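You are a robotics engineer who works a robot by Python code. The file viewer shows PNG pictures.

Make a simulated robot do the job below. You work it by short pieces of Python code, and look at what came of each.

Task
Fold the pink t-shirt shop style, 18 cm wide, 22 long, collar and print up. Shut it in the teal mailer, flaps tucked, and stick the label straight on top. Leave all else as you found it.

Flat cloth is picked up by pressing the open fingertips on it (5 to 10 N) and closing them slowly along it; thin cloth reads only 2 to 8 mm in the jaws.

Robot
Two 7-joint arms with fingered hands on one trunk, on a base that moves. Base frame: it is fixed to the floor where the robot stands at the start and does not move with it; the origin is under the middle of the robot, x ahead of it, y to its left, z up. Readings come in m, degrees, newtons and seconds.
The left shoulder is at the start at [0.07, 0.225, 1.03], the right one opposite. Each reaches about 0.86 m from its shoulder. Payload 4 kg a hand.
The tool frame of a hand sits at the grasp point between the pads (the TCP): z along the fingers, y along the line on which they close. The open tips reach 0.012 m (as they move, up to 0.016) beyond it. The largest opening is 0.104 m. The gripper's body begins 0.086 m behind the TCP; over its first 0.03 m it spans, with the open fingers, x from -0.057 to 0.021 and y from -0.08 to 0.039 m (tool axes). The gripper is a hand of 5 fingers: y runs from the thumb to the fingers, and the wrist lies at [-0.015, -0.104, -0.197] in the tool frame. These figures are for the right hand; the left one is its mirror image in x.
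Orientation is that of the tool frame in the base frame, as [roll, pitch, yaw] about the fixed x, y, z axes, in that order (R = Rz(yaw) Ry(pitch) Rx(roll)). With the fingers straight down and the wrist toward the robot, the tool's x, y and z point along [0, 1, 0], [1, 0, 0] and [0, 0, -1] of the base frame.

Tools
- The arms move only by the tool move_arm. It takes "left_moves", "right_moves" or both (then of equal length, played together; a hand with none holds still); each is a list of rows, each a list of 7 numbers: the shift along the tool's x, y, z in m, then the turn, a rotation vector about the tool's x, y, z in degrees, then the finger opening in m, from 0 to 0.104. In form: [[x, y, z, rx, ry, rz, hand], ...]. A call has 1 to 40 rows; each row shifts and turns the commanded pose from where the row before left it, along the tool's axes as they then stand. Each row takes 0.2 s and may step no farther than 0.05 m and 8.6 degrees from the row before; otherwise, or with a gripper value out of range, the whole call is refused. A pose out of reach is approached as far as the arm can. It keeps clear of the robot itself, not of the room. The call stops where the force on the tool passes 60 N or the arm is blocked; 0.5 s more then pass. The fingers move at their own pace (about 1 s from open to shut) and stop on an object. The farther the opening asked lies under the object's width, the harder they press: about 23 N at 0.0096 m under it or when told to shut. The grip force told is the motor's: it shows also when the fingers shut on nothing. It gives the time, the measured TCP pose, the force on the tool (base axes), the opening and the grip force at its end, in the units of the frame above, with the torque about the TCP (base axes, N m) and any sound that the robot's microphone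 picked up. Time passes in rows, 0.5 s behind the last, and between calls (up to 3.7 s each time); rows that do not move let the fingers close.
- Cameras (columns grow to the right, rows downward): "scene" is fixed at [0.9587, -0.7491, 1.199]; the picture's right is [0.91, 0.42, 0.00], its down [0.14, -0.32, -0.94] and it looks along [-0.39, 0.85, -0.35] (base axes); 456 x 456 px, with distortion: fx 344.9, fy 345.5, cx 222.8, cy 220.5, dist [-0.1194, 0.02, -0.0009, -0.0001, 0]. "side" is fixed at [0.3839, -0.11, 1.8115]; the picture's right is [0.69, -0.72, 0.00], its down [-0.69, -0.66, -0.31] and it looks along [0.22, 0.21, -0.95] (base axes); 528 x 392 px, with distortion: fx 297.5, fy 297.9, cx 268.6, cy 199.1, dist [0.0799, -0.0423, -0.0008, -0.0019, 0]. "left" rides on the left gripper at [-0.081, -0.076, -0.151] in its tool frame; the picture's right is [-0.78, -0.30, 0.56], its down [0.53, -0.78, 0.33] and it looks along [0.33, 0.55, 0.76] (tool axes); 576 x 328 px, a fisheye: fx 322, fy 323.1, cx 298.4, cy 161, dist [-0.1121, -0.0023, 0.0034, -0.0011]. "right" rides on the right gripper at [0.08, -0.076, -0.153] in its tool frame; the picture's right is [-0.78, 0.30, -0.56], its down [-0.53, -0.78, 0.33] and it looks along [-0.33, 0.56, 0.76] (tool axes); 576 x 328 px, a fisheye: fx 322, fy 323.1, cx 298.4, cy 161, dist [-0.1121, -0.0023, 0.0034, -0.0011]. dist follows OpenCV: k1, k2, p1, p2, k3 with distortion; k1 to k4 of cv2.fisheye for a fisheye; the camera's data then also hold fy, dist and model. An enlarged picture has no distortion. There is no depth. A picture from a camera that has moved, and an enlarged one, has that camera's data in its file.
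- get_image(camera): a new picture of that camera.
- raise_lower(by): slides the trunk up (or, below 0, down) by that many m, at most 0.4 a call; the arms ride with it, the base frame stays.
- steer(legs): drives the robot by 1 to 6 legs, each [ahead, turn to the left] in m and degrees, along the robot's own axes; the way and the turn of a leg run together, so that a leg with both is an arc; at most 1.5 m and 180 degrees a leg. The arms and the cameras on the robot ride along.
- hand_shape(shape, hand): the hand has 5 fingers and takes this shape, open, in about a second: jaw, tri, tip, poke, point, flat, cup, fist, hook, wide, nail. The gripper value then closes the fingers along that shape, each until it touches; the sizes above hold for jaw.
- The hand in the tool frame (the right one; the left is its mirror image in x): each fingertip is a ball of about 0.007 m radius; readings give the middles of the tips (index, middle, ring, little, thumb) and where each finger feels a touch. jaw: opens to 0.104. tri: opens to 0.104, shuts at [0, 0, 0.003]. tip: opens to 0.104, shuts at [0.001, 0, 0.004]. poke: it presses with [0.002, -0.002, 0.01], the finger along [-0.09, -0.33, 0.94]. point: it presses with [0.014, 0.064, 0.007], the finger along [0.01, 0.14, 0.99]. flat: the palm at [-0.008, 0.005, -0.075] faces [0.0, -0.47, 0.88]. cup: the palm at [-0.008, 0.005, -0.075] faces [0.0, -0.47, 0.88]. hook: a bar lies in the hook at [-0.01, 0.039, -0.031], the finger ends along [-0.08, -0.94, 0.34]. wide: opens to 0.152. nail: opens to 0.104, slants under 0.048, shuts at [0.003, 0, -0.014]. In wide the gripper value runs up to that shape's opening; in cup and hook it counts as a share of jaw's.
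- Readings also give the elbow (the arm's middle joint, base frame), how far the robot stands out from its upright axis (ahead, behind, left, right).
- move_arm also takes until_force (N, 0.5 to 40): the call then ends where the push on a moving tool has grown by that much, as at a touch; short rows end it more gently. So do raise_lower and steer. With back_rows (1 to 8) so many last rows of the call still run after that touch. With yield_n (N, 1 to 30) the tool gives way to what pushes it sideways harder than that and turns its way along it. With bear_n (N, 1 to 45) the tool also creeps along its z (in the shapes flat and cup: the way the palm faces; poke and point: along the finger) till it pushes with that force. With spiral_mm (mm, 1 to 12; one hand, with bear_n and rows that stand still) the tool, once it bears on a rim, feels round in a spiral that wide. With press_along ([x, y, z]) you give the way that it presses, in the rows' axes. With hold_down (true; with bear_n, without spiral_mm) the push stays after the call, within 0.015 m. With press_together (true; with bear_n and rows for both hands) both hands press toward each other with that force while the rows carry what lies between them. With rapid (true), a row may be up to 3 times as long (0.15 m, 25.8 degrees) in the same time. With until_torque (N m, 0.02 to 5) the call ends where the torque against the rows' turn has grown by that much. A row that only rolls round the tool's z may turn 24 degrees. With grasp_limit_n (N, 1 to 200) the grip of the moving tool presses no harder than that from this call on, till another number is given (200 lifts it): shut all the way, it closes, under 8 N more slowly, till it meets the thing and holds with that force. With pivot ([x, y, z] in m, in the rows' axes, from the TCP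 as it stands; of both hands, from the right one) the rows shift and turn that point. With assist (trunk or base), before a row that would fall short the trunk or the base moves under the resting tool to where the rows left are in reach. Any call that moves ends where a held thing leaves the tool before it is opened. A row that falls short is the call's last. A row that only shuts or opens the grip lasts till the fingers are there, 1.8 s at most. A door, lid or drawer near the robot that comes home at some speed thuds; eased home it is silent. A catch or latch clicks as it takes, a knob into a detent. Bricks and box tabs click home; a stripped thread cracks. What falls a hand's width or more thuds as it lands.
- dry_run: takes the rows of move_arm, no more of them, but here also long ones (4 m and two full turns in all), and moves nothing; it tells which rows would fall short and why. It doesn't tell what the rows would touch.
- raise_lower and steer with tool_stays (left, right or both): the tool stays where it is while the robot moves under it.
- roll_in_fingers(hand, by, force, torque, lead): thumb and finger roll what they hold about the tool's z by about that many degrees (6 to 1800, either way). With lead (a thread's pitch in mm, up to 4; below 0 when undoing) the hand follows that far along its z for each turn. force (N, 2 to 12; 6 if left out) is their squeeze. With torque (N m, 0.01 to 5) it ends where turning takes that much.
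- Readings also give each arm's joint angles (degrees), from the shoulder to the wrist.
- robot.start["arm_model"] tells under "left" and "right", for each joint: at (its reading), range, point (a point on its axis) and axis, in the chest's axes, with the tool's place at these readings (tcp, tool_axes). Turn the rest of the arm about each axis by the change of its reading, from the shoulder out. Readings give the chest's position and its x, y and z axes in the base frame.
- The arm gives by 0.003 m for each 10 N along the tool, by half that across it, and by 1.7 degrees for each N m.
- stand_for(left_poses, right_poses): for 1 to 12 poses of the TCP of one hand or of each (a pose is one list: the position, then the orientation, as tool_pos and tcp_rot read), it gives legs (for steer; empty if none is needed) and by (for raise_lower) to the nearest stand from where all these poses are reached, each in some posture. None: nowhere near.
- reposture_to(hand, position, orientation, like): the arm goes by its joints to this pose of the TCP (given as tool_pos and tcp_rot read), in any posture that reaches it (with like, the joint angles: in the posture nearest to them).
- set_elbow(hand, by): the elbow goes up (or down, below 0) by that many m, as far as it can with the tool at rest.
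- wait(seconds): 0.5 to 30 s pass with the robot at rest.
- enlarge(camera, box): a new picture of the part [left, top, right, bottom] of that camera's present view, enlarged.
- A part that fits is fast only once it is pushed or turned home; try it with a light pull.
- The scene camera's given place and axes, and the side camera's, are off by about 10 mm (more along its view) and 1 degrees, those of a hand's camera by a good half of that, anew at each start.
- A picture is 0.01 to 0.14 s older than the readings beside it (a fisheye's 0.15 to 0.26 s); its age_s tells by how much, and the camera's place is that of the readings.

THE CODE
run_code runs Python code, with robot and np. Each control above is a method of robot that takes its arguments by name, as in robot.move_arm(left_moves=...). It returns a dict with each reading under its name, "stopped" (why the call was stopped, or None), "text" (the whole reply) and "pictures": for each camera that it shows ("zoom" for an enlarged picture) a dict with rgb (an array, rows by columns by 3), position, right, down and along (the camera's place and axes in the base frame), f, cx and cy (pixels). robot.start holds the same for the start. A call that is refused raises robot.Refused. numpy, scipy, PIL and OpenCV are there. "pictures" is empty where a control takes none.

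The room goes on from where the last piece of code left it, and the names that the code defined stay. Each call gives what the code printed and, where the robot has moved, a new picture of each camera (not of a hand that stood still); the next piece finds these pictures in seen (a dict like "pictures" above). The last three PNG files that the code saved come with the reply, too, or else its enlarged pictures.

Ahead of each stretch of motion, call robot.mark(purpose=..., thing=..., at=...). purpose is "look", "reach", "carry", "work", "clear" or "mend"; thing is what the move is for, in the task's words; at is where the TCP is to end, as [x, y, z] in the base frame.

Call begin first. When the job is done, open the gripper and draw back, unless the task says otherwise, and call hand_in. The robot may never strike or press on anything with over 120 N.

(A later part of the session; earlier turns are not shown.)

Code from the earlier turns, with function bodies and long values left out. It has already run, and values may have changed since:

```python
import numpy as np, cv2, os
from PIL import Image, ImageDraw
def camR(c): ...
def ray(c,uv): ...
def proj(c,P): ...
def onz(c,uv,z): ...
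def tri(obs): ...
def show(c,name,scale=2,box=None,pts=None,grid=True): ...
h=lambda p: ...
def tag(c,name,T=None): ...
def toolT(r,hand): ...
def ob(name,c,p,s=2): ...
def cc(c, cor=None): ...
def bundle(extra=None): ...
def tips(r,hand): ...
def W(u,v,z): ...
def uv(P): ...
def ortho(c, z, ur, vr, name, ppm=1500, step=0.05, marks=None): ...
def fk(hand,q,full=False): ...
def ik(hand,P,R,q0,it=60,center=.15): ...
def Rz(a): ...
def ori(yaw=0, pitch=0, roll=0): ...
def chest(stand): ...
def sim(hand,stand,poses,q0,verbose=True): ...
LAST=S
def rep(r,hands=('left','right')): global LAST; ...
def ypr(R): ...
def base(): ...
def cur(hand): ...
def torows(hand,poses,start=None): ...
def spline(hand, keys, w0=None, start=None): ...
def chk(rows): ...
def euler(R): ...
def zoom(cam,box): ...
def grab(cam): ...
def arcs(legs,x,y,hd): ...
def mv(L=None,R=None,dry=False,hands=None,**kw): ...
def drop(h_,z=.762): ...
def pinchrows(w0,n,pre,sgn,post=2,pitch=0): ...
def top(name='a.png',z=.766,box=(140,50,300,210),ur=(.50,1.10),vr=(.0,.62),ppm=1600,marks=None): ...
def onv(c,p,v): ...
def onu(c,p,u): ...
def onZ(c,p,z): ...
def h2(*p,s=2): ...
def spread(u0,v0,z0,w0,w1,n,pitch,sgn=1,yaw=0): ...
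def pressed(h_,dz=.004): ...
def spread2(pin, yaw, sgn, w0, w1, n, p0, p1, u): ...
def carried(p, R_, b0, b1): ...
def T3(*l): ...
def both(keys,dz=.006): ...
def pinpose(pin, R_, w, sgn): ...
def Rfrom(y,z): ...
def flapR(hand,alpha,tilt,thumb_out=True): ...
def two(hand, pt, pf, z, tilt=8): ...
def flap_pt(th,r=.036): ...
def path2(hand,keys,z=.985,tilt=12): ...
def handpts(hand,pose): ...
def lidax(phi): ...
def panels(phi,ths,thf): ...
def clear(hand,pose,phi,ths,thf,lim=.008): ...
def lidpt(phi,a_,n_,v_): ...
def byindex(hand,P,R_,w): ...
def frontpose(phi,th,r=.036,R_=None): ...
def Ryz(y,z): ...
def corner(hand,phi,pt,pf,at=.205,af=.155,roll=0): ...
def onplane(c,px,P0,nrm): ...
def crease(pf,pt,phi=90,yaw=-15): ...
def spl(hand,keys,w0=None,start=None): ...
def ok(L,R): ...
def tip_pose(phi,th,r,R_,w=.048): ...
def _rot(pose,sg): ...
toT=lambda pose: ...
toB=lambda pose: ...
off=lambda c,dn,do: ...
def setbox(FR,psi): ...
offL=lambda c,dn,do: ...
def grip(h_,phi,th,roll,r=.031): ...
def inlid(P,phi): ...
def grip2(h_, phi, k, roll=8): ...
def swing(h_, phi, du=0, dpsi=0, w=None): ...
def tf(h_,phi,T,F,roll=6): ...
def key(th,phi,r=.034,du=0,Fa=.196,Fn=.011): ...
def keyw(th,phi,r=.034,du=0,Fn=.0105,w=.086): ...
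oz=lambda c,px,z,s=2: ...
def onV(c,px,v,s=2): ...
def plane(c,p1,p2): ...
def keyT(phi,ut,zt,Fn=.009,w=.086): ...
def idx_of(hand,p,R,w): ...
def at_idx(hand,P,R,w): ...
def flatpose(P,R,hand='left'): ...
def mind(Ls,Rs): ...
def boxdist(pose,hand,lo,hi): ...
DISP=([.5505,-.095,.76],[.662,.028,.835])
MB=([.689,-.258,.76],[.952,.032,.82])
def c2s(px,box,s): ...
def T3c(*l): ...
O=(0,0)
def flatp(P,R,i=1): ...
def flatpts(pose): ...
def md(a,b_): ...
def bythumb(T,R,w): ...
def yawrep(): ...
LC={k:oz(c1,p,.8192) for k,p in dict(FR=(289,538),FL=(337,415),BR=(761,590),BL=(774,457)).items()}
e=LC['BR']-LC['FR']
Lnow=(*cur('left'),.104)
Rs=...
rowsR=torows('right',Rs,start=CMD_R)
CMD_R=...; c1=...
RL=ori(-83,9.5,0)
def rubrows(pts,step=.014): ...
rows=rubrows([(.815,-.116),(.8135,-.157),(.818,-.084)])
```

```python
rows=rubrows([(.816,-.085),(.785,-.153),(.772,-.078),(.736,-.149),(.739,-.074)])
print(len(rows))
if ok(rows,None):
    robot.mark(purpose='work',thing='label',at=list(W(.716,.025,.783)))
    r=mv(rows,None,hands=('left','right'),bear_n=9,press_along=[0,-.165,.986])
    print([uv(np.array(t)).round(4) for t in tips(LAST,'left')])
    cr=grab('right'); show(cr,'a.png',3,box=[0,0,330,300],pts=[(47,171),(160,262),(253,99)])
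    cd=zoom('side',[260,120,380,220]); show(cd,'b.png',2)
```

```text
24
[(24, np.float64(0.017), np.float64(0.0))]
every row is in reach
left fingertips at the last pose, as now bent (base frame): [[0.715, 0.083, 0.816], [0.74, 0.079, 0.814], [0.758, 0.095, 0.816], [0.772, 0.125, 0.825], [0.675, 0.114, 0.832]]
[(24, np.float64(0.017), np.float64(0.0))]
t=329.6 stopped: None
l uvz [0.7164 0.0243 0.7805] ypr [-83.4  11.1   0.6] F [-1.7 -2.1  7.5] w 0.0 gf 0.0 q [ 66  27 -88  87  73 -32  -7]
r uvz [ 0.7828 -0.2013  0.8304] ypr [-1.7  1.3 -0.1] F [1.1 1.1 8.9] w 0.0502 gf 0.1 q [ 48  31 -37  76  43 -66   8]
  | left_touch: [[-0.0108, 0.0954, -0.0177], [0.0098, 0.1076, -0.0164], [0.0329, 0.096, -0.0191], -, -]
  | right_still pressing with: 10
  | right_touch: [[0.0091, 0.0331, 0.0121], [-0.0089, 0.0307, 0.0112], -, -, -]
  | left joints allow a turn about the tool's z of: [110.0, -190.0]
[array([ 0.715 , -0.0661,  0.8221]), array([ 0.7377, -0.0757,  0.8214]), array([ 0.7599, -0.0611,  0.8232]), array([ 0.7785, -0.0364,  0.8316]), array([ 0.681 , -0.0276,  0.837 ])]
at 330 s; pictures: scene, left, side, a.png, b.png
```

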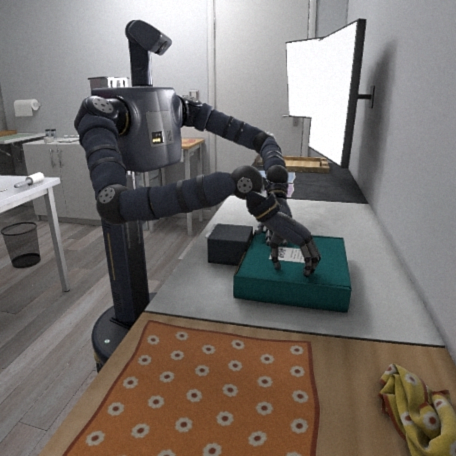

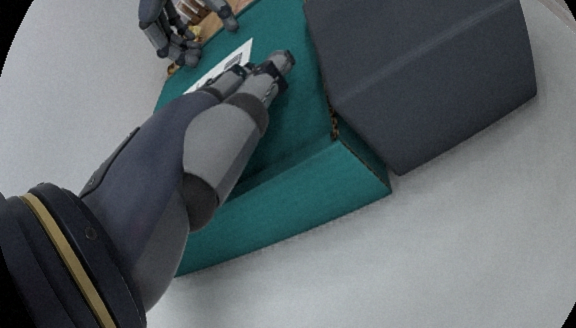

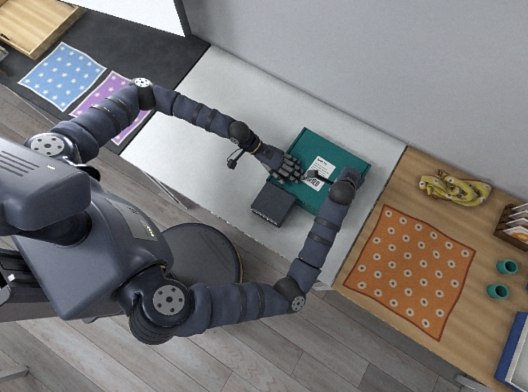

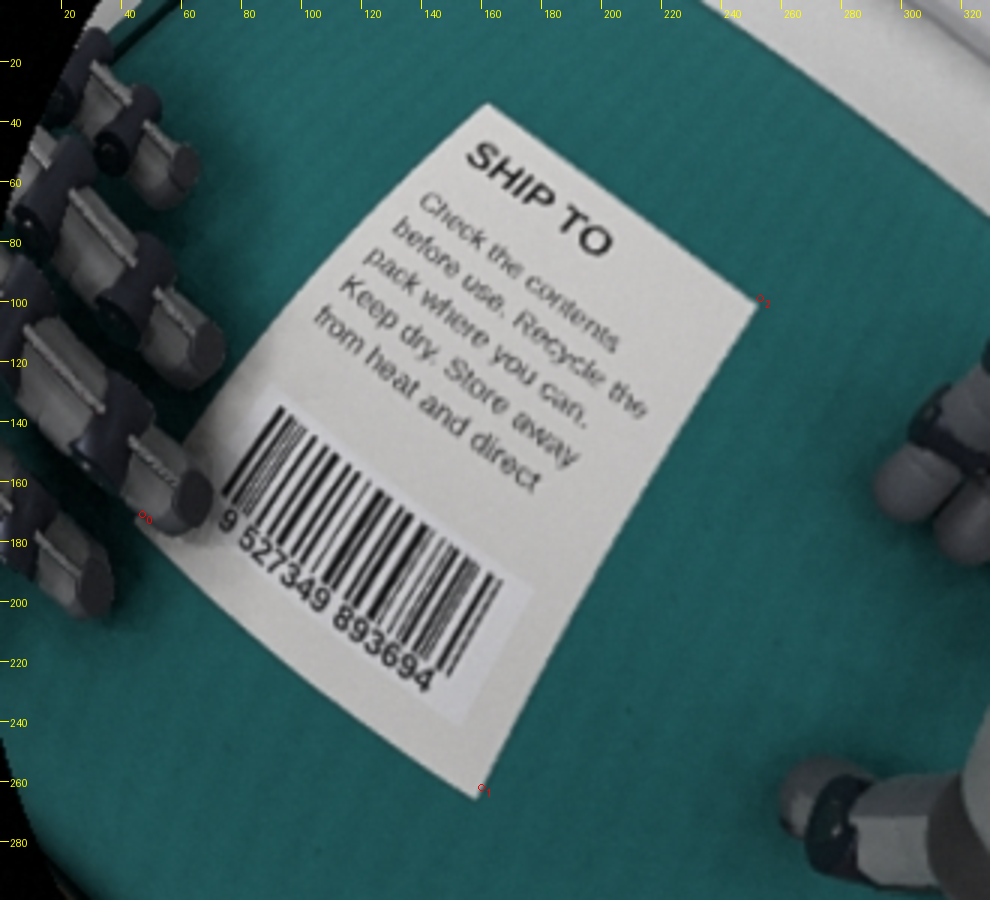

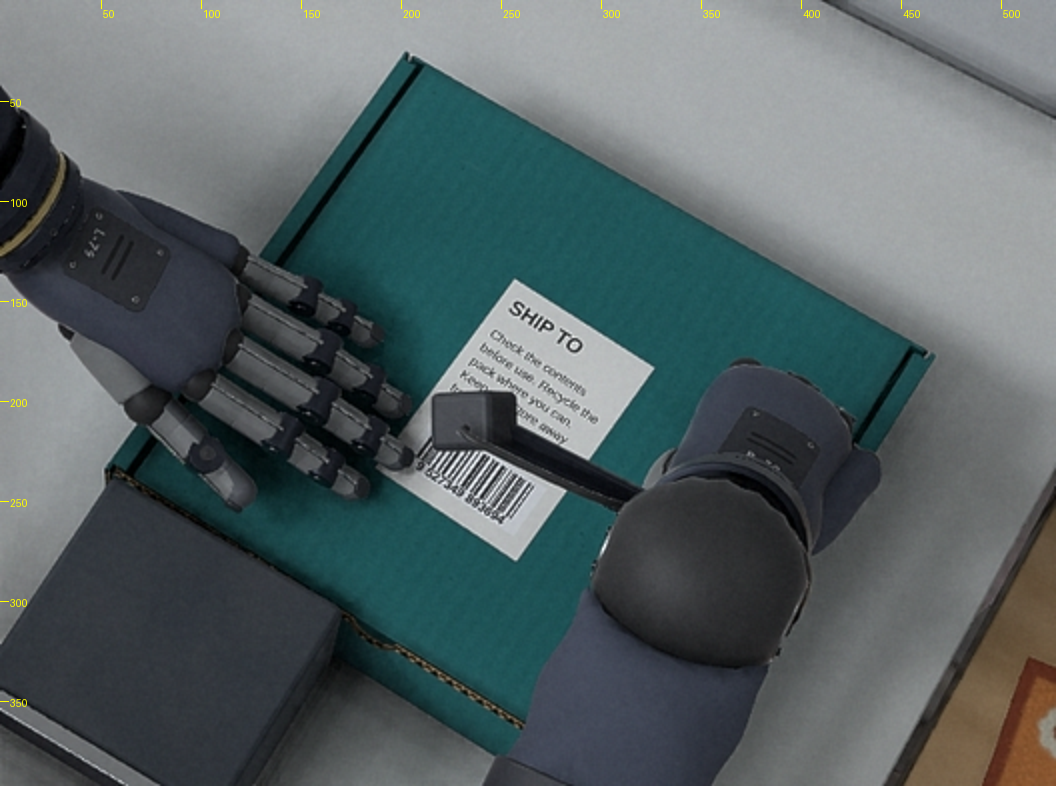

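```python
pL,RLm=cur('left'); pR,RRm=cur('right')
Ls=spl('left',[(3,pL+[0,.004,.03],RLm,.104),(9,pL+[-.03,.08,.09],ori(-72,11,0),.104),(17,pL+[-.08,.16,.12],ori(-58,11,0),.104)],w0=.104)
Rs=spl('right',[(2,pR,RRm,.05),(8,pR+[.032,-.001,0],RRm,.05),(9,pR+[.032,-.001,.006],RRm,.05),(11,pR+[.026,-.004,.04],RRm,.06),(17,pR+[-.10,-.06,.12],ori(0,10,0),.10)],w0=.05)
print([md(a,b_)[0] for a,b_ in zip(Ls,Rs)])
if ok(Ls,Rs):
    robot.mark(purpose='mend',thing='teal mailer',at=list(W(*(pR+[.032,-.001,0]))))
    rowsL=torows('left',Ls); rowsR=torows('right',Rs)
    r=mv(rowsL[:8],rowsR[:8])
    if r['stopped'] is None:
        robot.mark(purpose='clear',thing='teal mailer',at=list(W(*Rs[-1][0])))
        r=mv(rowsL[8:],rowsR[8:])
    cs=zoom('scene',[195,195,385,335]); show(cs,'a.png',2)
    cd=zoom('side',[245,105,390,230]); show(cd,'b.png',2)
```

```text
[0.112, 0.112, 0.111, 0.103, 0.097, 0.096, 0.101, 0.109, 0.122, 0.138, 0.157, 0.176, 0.196, 0.219, 0.242, 0.27, 0.302]
[(17, np.float64(0.02), np.float64(2.5)), (17, np.float64(0.037), np.float64(2.5))]
every row is in reach
left fingertips at the last pose, as now bent (base frame): [[0.644, 0.235, 0.937], [0.668, 0.241, 0.936], [0.676, 0.265, 0.938], [0.676, 0.297, 0.947], [0.594, 0.246, 0.954]]
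right fingertips at the last pose, as now bent (base frame): [[0.752, -0.106, 0.946], [0.755, -0.122, 0.946], [0.759, -0.138, 0.95], [0.762, -0.154, 0.962], [0.69, -0.124, 0.937]]
[(8, np.float64(0.02), np.float64(2.5)), (8, np.float64(0.008), np.float64(0.0))]
t=332.5 stopped: None
l uvz [0.6954 0.0914 0.8572] ypr [-73.7   8.8   0. ] F [-2.5  1.8 -0.3] w 0.0 gf 0.0 q [ 71  40 -85 109  60 -43  19]
r uvz [ 0.8131 -0.2028  0.831 ] ypr [-1.8  0.9  0. ] F [-5.6 -0.7 11.8] w 0.0512 gf 0.1 q [ 53  26 -38  67  43 -65   4]
  | right_touch: [[0.0102, 0.0362, 0.0127], [-0.009, 0.0316, 0.0115], -, -, [0.0039, -0.0378, 0.012]]
  | left joints allow a turn about the tool's z of: [180.0, -150.0]
  | right joints allow a turn about the tool's z of: [100.0, -50.0]
[(9, np.float64(0.016), np.float64(2.1)), (9, np.float64(0.037), np.float64(2.5))]
t=335.6 stopped: None
l uvz [0.6386 0.1829 0.8989] ypr [-57.8   8.9   0.3] F [-1.1  2.2 -0.7] w 0.0 gf 0.1 q [ 67  56 -79 136  43 -59  47]
r uvz [ 0.6826 -0.2616  0.9454] ypr [-0.4  8.7  0.1] F [ 0.9 -1.3 -0.8] w 0.096 gf 0.0 q [ 40  52 -23 101  58 -72   8]
  | left joints allow a turn about the tool's z of: [220.0, -110.0]
  | right joints allow a turn about the tool's z of: [80.0, -170.0]
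at 336 s; pictures: scene, right, left, side, a.png, b.png
```

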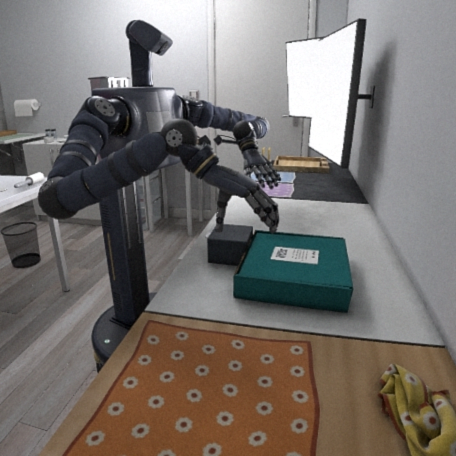

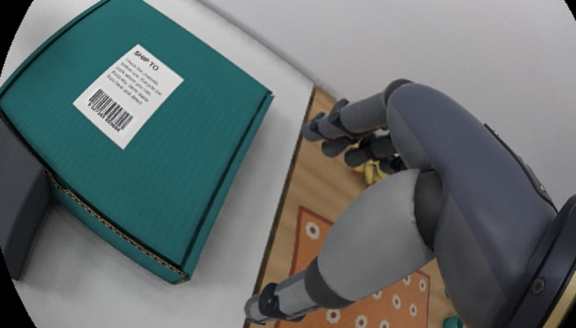

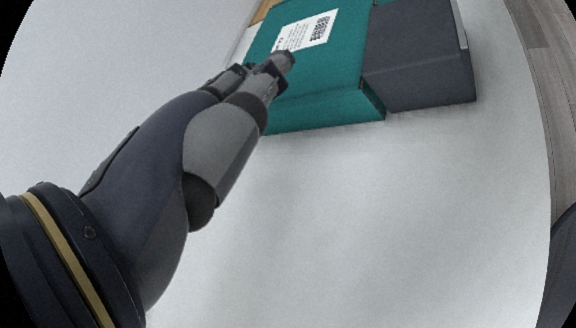

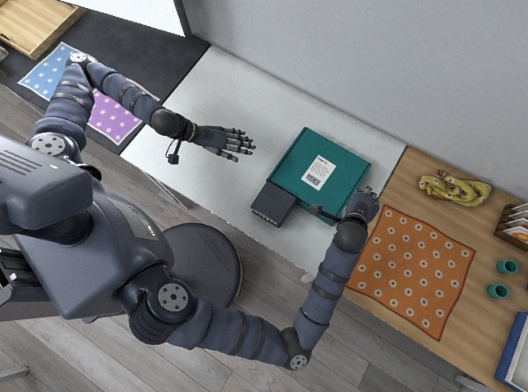

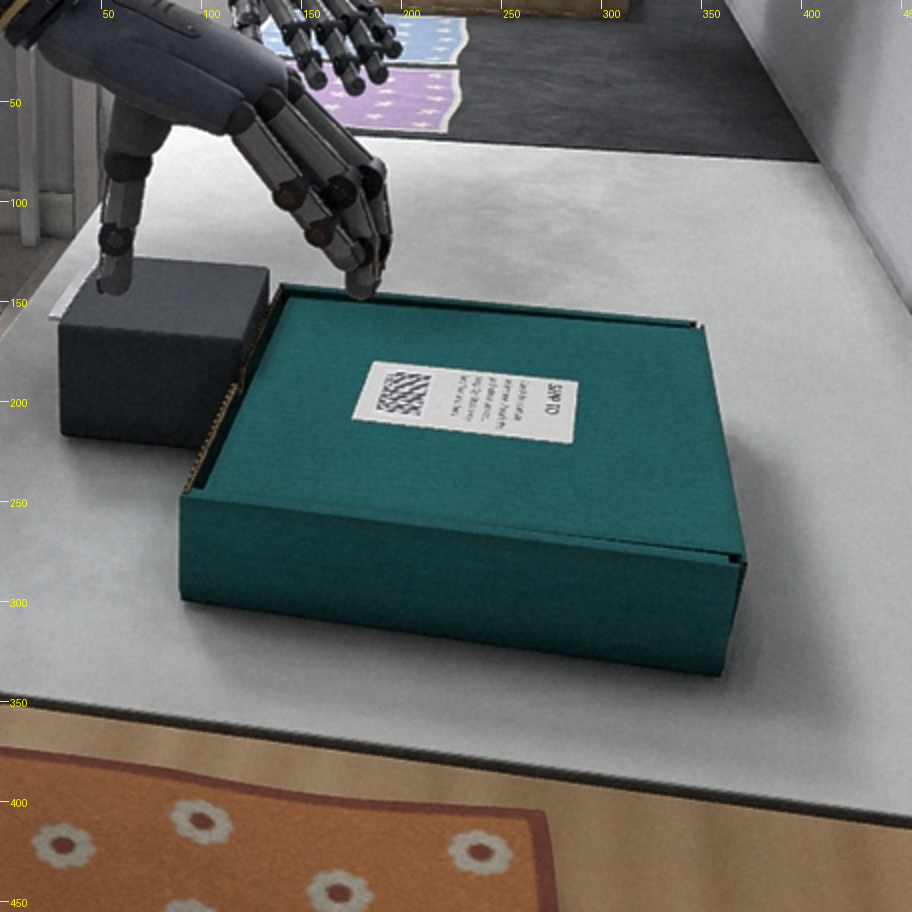

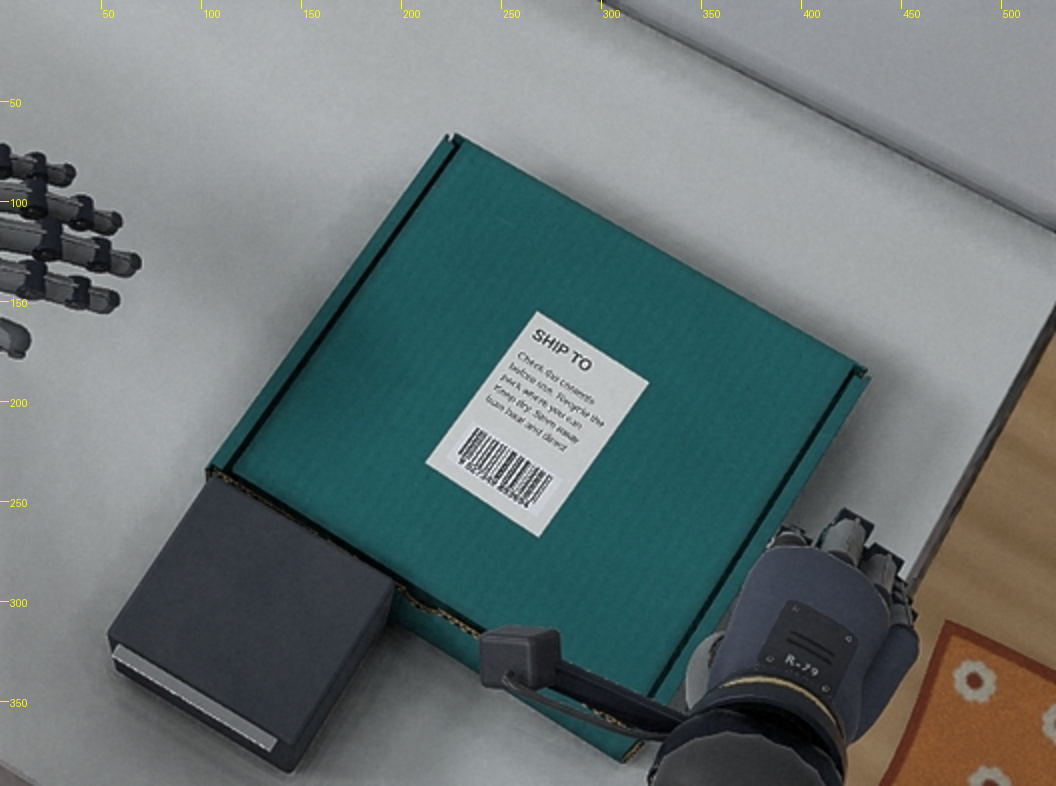

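```python
ca=zoom('scene',[325,275,365,320]); show(ca,'a.png',2)
cb=zoom('scene',[225,225,285,305]); show(cb,'b.png',2)
s0=tag(dict(robot.start['pictures']['side']),'side'); s1=grab('side')
o0=Image.fromarray(s0['rgb']).crop((240,90,400,240)).resize((640,600),Image.BICUBIC); o1=Image.fromarray(s1['rgb']).crop((240,90,400,240)).resize((640,600),Image.BICUBIC)
im=Image.new('RGB',(1280,600)); im.paste(o0,(0,0)); im.paste(o1,(640,0)); im.save('c.png')
L4={k:T3c((cs,a,O,2),(cd,b_,O,2))[0] for k,(a,b_) in dict(FR=((353,420),(539,537)),FL=((373,362),(426,462)),BL=((578,381),(538,311)),BR=((572,443),(649,382))).items()}; print(L4)
for a,b_ in (('FR','BR'),('FL','BL')): e=L4[b_]-L4[a]; print('label long edge %.1f'%np.degrees(np.arctan2(e[1],e[0])))
for nm,px,z in (('FR top',(181,493),.82),('FR bot',(182,599),.76),('BR bot',(720,675),.76),('FL top',(281,284),.82)): print(nm,oz(cs,px,z).round(4))
P=oz(cd,(457,134),.82);Q=oz(cd,(863,365),.82);e=Q-P; print('back edge %.1f'%np.degrees(np.arctan2(e[0],-e[1])),P,Q)
P=oz(cd,(447,135),.82);Q=oz(cd,(206,468),.82);e=P-Q; print('left edge %.1f'%np.degrees(np.arctan2(e[1],e[0])),P,Q)
```

```text
{'FR': array([ 0.7276, -0.1451,  0.817 ]), 'FL': array([ 0.7323, -0.0694,  0.8178]), 'BL': array([ 0.8461, -0.0776,  0.8206]), 'BR': array([ 0.8409, -0.1529,  0.8197])}
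label long edge -3.9
label long edge -4.1
FR top [ 0.654  -0.2474  0.82  ]
FR bot [ 0.6548 -0.2472  0.76  ]
BR bot [ 0.909  -0.2557  0.76  ]
FL top [0.664  0.0339 0.82  ]
back edge -1.7 [0.9223 0.02   0.82  ] [ 0.9142 -0.2514  0.82  ]
left edge -2.1 [0.9186 0.0247 0.82  ] [0.6636 0.0339 0.82  ]
at 336 s; pictures: a.png, b.png, c.png
```

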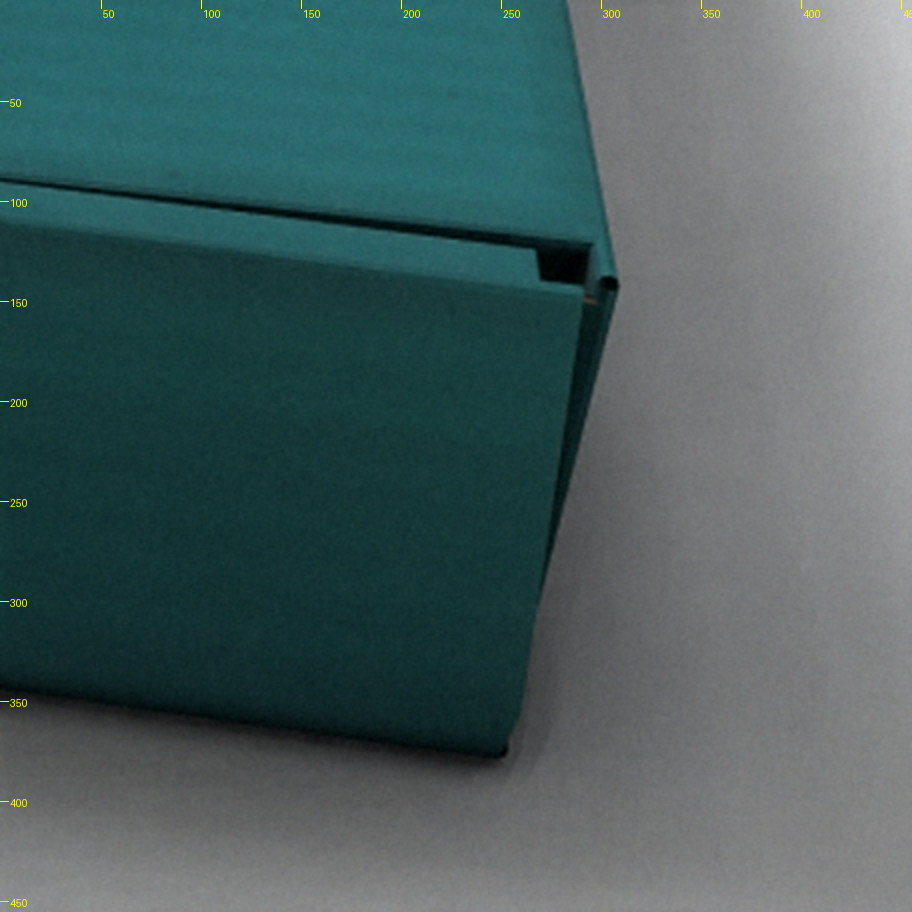

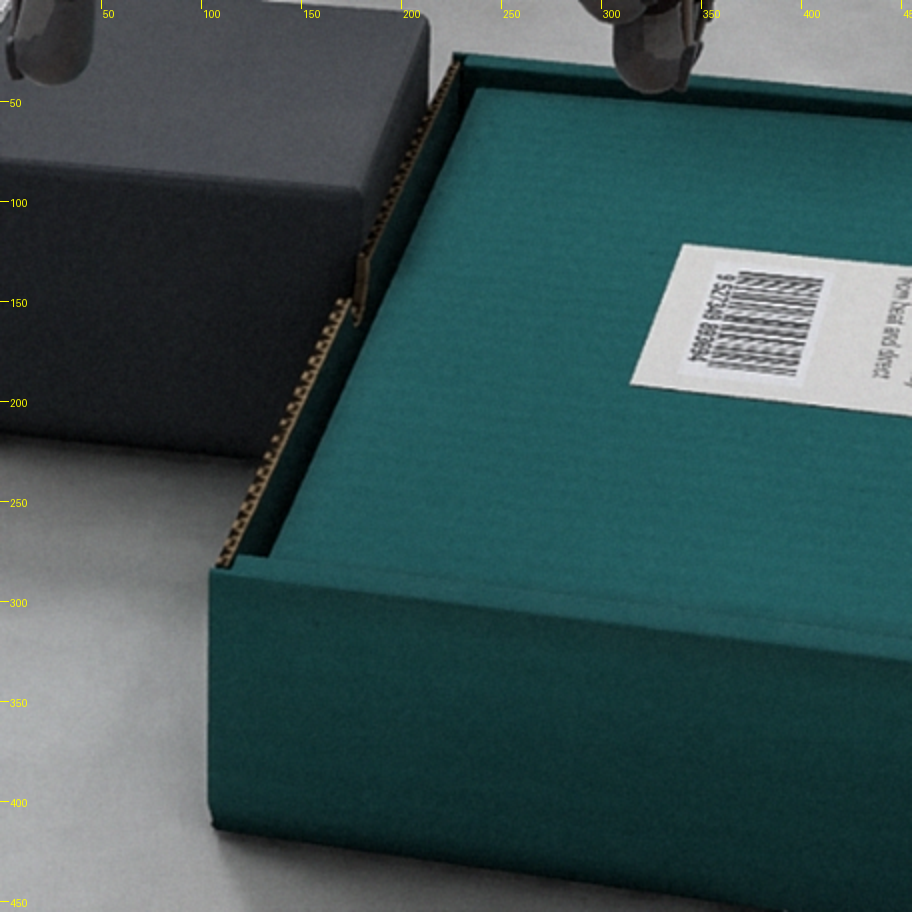

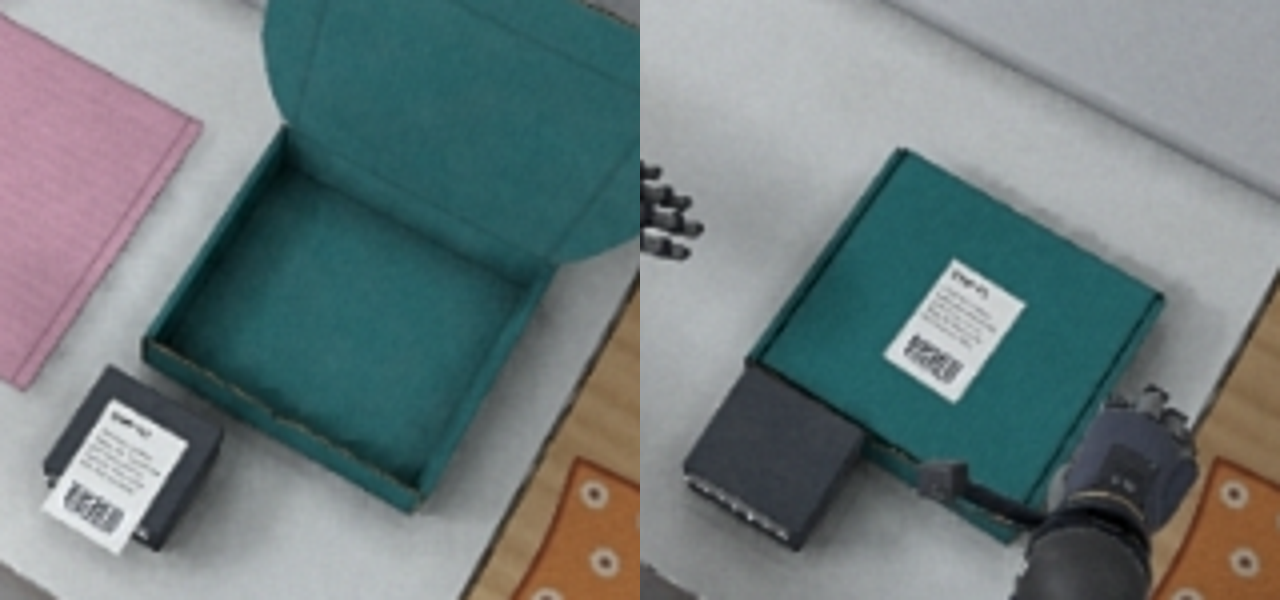

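```python
print('start FL top',oz(s0,c2s((143,340),(240,90),4),.82,1),'now',oz(s1,c2s((106,359),(240,90),4),.82,1))
Rk=ori(-2,-6,0); w=.096
k=lambda u,z:at_idx('right',[u,-.055,z],Rk,w)
Rs=spl('right',[(7,*at_idx('right',[.915,-.08,.875],ori(-2,-4,0),w)),(10,*k(.937,.835)),(13,*k(.936,.8095)),(18,*k(.9175,.8095)),(19,*k(.9175,.8095))],w0=.096)
Lnow=(*cur('left'),.104)
for q in Rs: print(idx_of('right',*q).round(4),(q[0]+uv(q[1]@[0,-q[2]/2-.009,.002])).round(4),md(Lnow,q)[0])
print(ok(None,Rs)); sim('right',base(),[(q[0],q[1]) for q in Rs[6::3]],np.array(LAST['right_joint angles']))
```

```text
start FL top [0.6976 0.0159 0.82  ] now [0.6647 0.0344 0.82  ]
[ 0.7742 -0.2205  0.941 ] [ 0.6626 -0.225   0.9304] 0.26
[ 0.8074 -0.1882  0.931 ] [ 0.6954 -0.192   0.9249] 0.226
[ 0.837  -0.1592  0.9205] [ 0.7249 -0.1624  0.9184] 0.199
[ 0.8628 -0.1337  0.9095] [ 0.7507 -0.1364  0.911 ] 0.177
[ 0.8846 -0.1118  0.8982] [ 0.7725 -0.1142  0.9028] 0.161
[ 0.9021 -0.0939  0.8866] [ 0.7901 -0.096   0.8939] 0.151
[ 0.915 -0.08   0.875] [ 0.8032 -0.0821  0.8843] 0.145
[ 0.9254 -0.0683  0.8617] [ 0.8138 -0.0704  0.8728] 0.139
[ 0.9337 -0.0589  0.8473] [ 0.8222 -0.061   0.8599] 0.135
[ 0.937 -0.055  0.835] [ 0.8256 -0.0571  0.8482] 0.131
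[ 0.9369 -0.055   0.8239] [ 0.8255 -0.0571  0.8371] 0.126
[ 0.9365 -0.055   0.8138] [ 0.8251 -0.0571  0.827 ] 0.123
[ 0.936  -0.055   0.8095] [ 0.8246 -0.0571  0.8227] 0.121
[ 0.9337 -0.055   0.8095] [ 0.8223 -0.0571  0.8227] 0.119
[ 0.9291 -0.055   0.8095] [ 0.8177 -0.0571  0.8227] 0.115
[ 0.9237 -0.055   0.8095] [ 0.8124 -0.0571  0.8227] 0.111
[ 0.9193 -0.055   0.8095] [ 0.808  -0.0571  0.8227] 0.108
[ 0.9175 -0.055   0.8095] [ 0.8061 -0.0571  0.8227] 0.106
[ 0.9175 -0.055   0.8095] [ 0.8061 -0.0571  0.8227] 0.106
[(19, np.float64(0.051), np.float64(2.5))]
every row is in reach
right fingertips at the last pose, as now bent (base frame): [[0.911, 0.133, 0.81], [0.914, 0.116, 0.809], [0.918, 0.1, 0.813], [0.92, 0.085, 0.831], [0.799, 0.108, 0.823]]
True
r [ 0.86 -0.08  0.88] [ 67  16 -55  62  45 -72  21] err 0.000 0.0 elb [ 0.47 -0.17  1.03]
r [ 0.88 -0.06  0.84] [ 70   9 -62  49  49 -65  20] err 0.000 0.0 elb [ 0.5  -0.14  1.04]
r [ 0.88 -0.06  0.82] [ 69   9 -65  47  51 -61  20] err 0.000 0.0 elb [ 0.49 -0.14  1.03]
r [ 0.87 -0.06  0.82] [ 69  12 -67  53  51 -62  24] err 0.000 0.0 elb [ 0.49 -0.15  1.03]
r [ 0.86 -0.06  0.82] [ 69  14 -68  56  51 -62  25] err 0.000 0.0 elb [ 0.48 -0.16  1.03]
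at 336 s; pictures: scene, side
```

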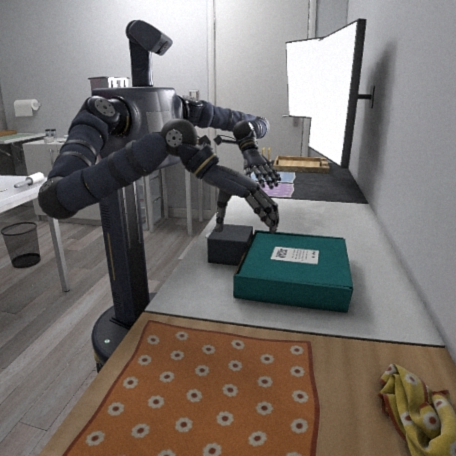

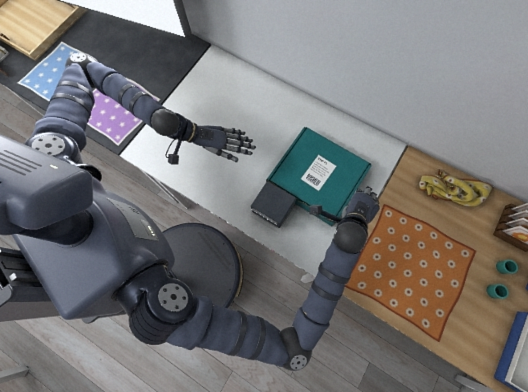

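```python
Rs=spl('right',[(9,*at_idx('right',[.915,-.08,.875],ori(-2,-4,0),w)),(12,*k(.937,.835)),(15,*k(.936,.8095)),(20,*k(.9175,.8095)),(21,*k(.9175,.8095))],w0=.096)
if ok(None,Rs):
    robot.mark(purpose='mend',thing='teal mailer',at=list(W(*Rs[-1][0])))
    r=mv(None,Rs); CMD_R=Rs[-1][:2]
    print([uv(np.array(t)).round(4) for t in tips(LAST,'right')])
    ca=zoom('scene',[325,275,365,320]); show(ca,'a.png',2)
    cb=zoom('scene',[195,215,285,305]); show(cb,'b.png',2)
```

```text
[(21, np.float64(0.039), np.float64(1.9))]
every row is in reach
right fingertips at the last pose, as now bent (base frame): [[0.911, 0.133, 0.81], [0.914, 0.116, 0.809], [0.918, 0.1, 0.813], [0.919, 0.085, 0.831], [0.799, 0.108, 0.823]]
[(21, np.float64(0.039), np.float64(1.9))]
t=340.3 stopped: None
r uvz [ 0.8663 -0.0576  0.822 ] ypr [-1.6 -5.5  0.1] F [9.6 0.5 2.9] w 0.095 gf 0.0 q [ 61   7 -45  53  34 -69  15]
  | right_touch: [[0.0071, 0.052, -0.0022], [-0.0104, 0.0521, 0.0037], [-0.0286, 0.0501, 0.0004], -, [-0.0002, -0.0571, 0.0073]]
  | right joints allow a turn about the tool's z of: [60.0, -40.0]
[array([ 0.9246, -0.0536,  0.8133]), array([ 0.9222, -0.0703,  0.8127]), array([ 0.9205, -0.0868,  0.8164]), array([ 0.9217, -0.1021,  0.8337]), array([ 0.8082, -0.0556,  0.8252])]
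at 340 s; pictures: scene, right, side, a.png, b.png
```

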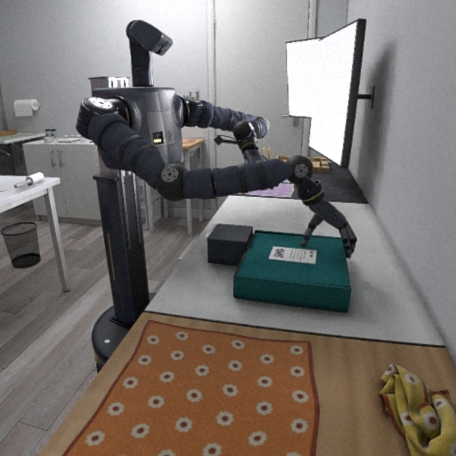

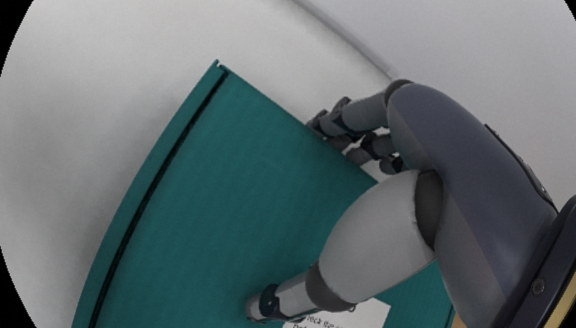

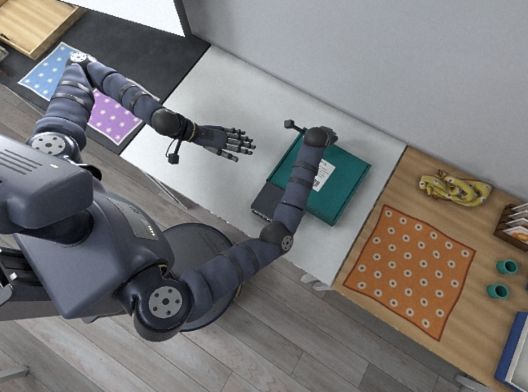

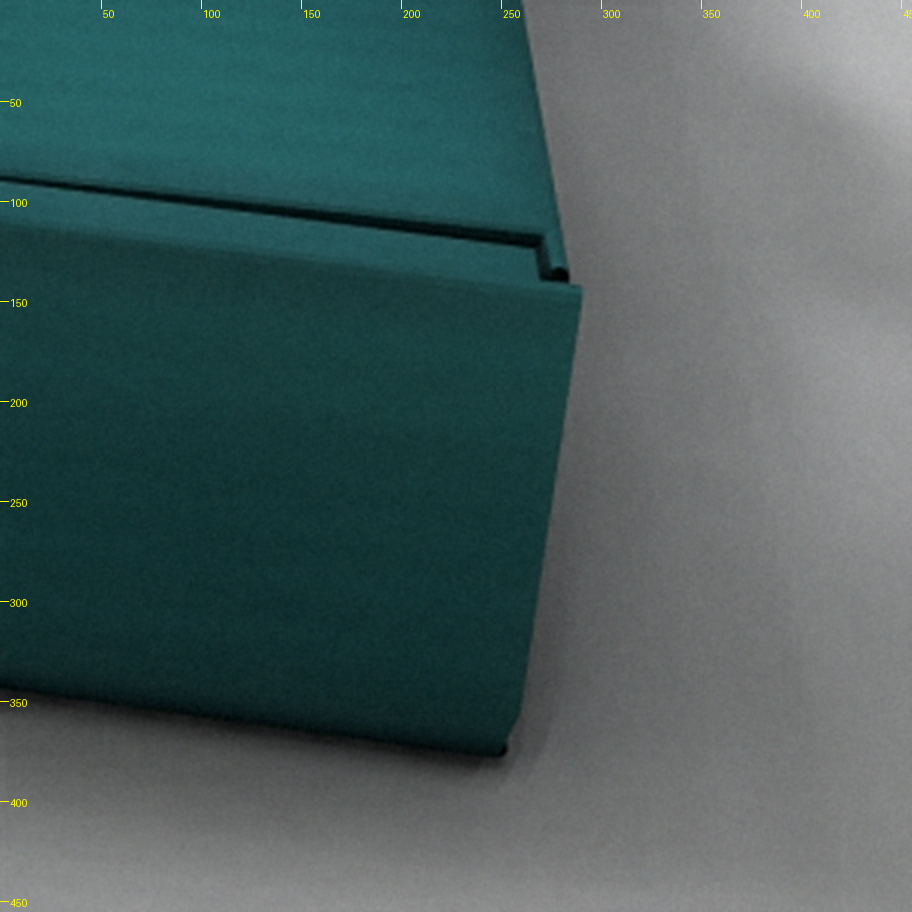

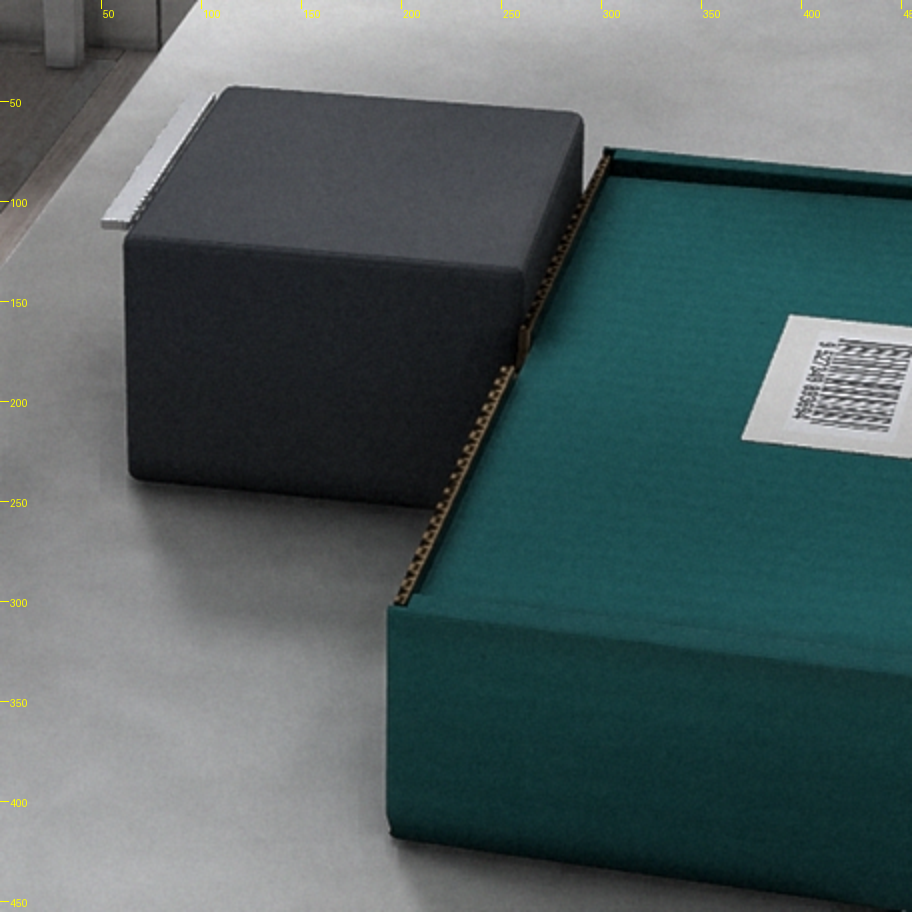

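```python
p0=CMD_R[0]
Rs=spl('right',[(2,p0+[.007,0,.007],Rk,.096),(4,p0+[.011,-.002,.034],Rk,.10),(7,p0+[-.02,-.035,.08],ori(-2,-2,0),.104),(15,(.66,-.27,.96),ori(0,10,0),.104)],w0=.096,start=CMD_R)
print([idx_of('right',*q).round(3) for q in Rs[:7]])
rowsR=torows('right',Rs,start=CMD_R)
if ok(None,rowsR):
    robot.mark(purpose='clear',thing='teal mailer',at=list(W(*Rs[-1][0])))
    r=mv(None,rowsR,hands=('left','right'))
    cs=zoom('scene',[215,210,375,330]); show(cs,'a.png',2)
    cd=zoom('side',[245,105,390,230]); show(cd,'b.png',2)
```

```text
[array([ 0.921, -0.055,  0.812]), array([ 0.924, -0.055,  0.816]), array([ 0.928, -0.056,  0.828]), array([ 0.93 , -0.057,  0.843]), array([ 0.926, -0.063,  0.86 ]), array([ 0.915, -0.076,  0.878]), array([ 0.902, -0.09 ,  0.893])]
[(15, np.float64(0.042), np.float64(1.7))]
every row is in reach
right fingertips at the last pose, as now bent (base frame): [[0.756, -0.113, 0.967], [0.759, -0.13, 0.965], [0.761, -0.147, 0.969], [0.76, -0.163, 0.987], [0.645, -0.143, 0.947]]
[(15, np.float64(0.042), np.float64(1.7))]
t=343.8 stopped: None
l uvz [0.6385 0.1827 0.8989] ypr [-57.8   8.8   0.3] F [-1.1  1.8 -0.8] w 0.0 gf 0.1 q [ 67  56 -79 136  43 -59  47]
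r uvz [ 0.6587 -0.271   0.9598] ypr [ 0.2 10.1  0.1] F [-0.5 -0.3 -1. ] w 0.0998 gf 0.1 q [ 37  56 -18 105  62 -71   7]
  | right joints allow a turn about the tool's z of: [160.0, -170.0]
at 344 s; pictures: scene, right, side, a.png, b.png
```

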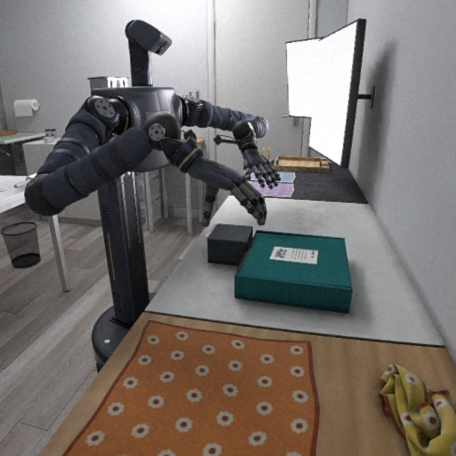

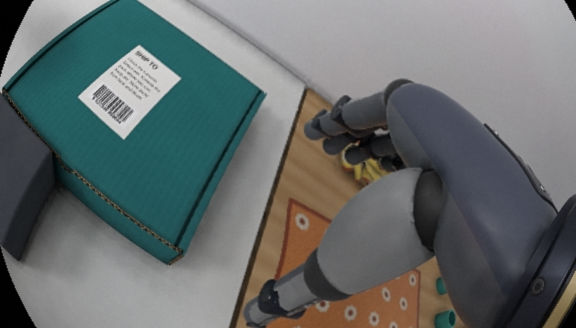

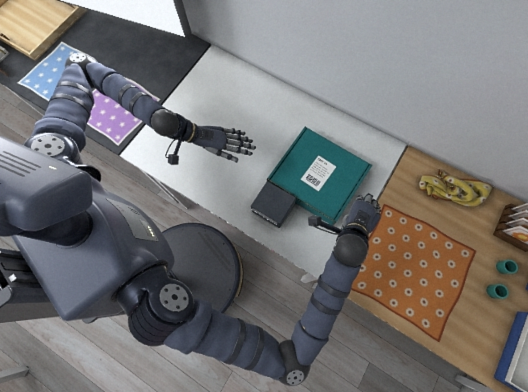

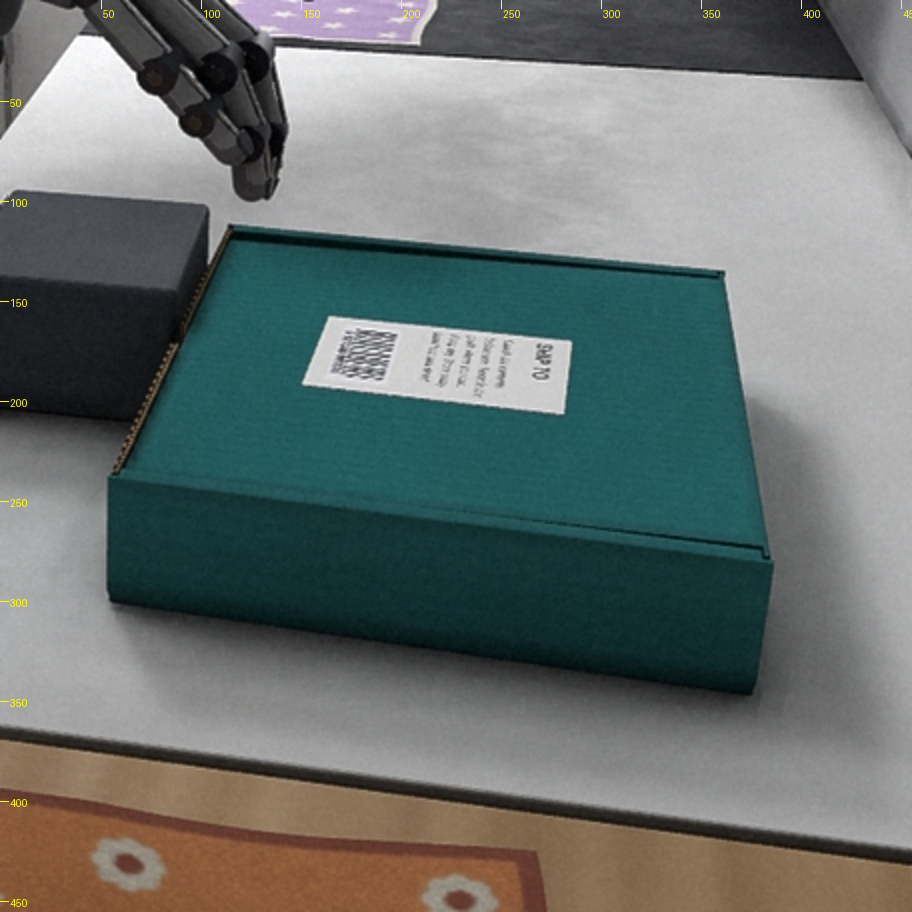

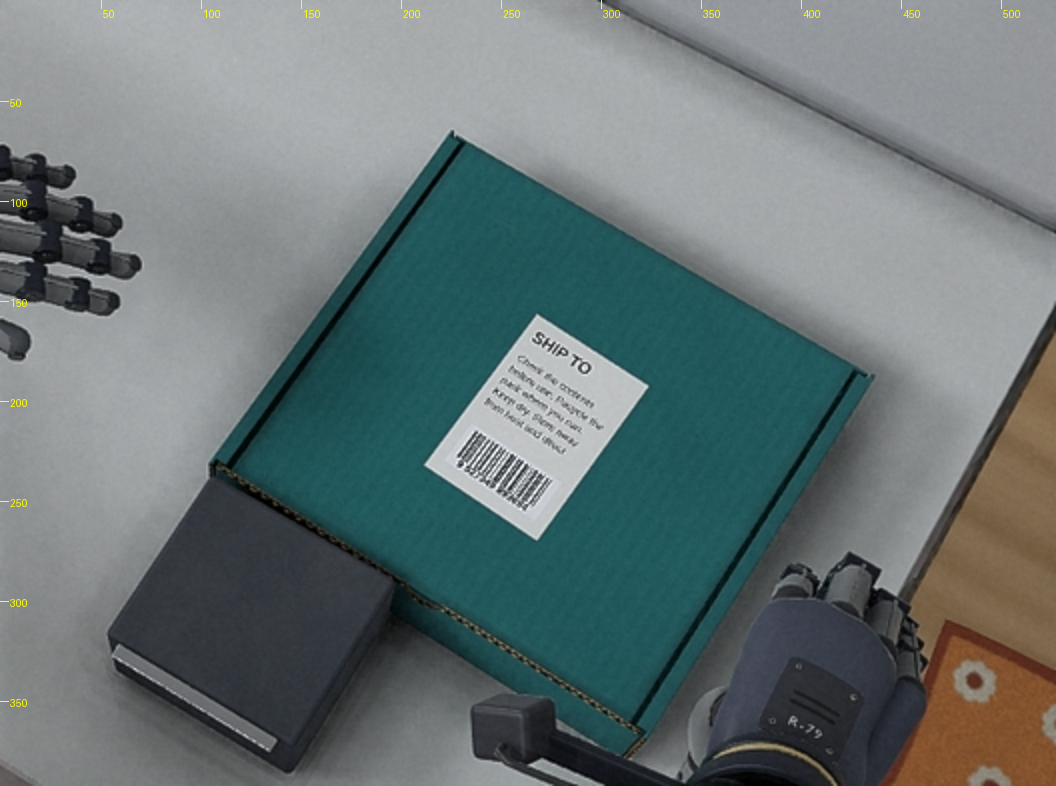

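```python
r=rep(robot.wait(seconds=3))
cs2=zoom('scene',[215,210,375,330]); cd2=zoom('side',[245,105,390,230])
for a,b_ in ((cs,cs2),(cd,cd2)):
    d=cv2.GaussianBlur(np.abs(cv2.GaussianBlur(a['rgb'].astype(np.float32),(5,5),0)-cv2.GaussianBlur(b_['rgb'].astype(np.float32),(5,5),0)).mean(2),(3,3),0); print('max change',d.max().round(1),'mean',d.mean().round(1))
L4={k_:T3c((cs2,a,O,2),(cd2,b_,O,2))[0] for k_,(a,b_) in dict(FR=((302,384),(537,541)),FL=((329,316),(424,465)),BL=((571,340),(537,314)),BR=((564,414),(648,386))).items()}; print(L4, np.mean(list(L4.values()),0))
for a,b_ in (('FR','BR'),('FL','BL')): e=L4[b_]-L4[a]; print('label edge %.1f'%np.degrees(np.arctan2(e[1],e[0])))
C={k_:oz(cd2,p,.82) for k_,p in dict(BL=(452,131),BR=(874,376),FL=(209,464),FR=(645,735)).items()}; print(C,np.mean(list(C.values()),0))
for a,b_ in (('FR','BR'),('FL','BL')): e=C[b_]-C[a]; print('mailer edge %.1f'%np.degrees(np.arctan2(e[1],e[0])))
for nm,cam in (('a.png','side'),('b.png','scene')):
    Image.fromarray(np.hstack([robot.start['pictures'][cam]['rgb'],grab(cam)['rgb']])).save(nm)
```

```text
t=346.8 stopped: None
l uvz [0.6389 0.1828 0.8987] ypr [-57.8   8.8   0.3] F [ 0.9  2.1 -0.4] w 0.0 gf 0.1 q [ 67  56 -79 136  43 -59  47]
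r uvz [ 0.6597 -0.2706  0.9596] ypr [ 0.2 10.   0.1] F [-1.1 -0.2  0.3] w 0.0998 gf 0.2 q [ 37  56 -18 105  61 -71   7]
  | left_mean force: [0.08, 2.38, -0.67]
  | right_mean force: [-0.56, -0.18, 0.72]
max change 126.7 mean 1.5
max change 84.8 mean 1.6
{'FR': array([ 0.7246, -0.1453,  0.8179]), 'FL': array([ 0.7304, -0.0693,  0.8181]), 'BL': array([ 0.844 , -0.078 ,  0.8207]), 'BR': array([ 0.8387, -0.1535,  0.8196])} [ 0.7844 -0.1115  0.8191]
label edge -4.1
label edge -4.4
{'BL': array([0.9224, 0.0235, 0.82  ]), 'BR': array([ 0.9114, -0.2598,  0.82  ]), 'FL': array([0.6665, 0.0337, 0.82  ]), 'FR': array([ 0.6581, -0.2485,  0.82  ])} [ 0.7896 -0.1128  0.82  ]
mailer edge -2.6
mailer edge -2.3
at 347 s; pictures: scene, side, a.png, b.png
```

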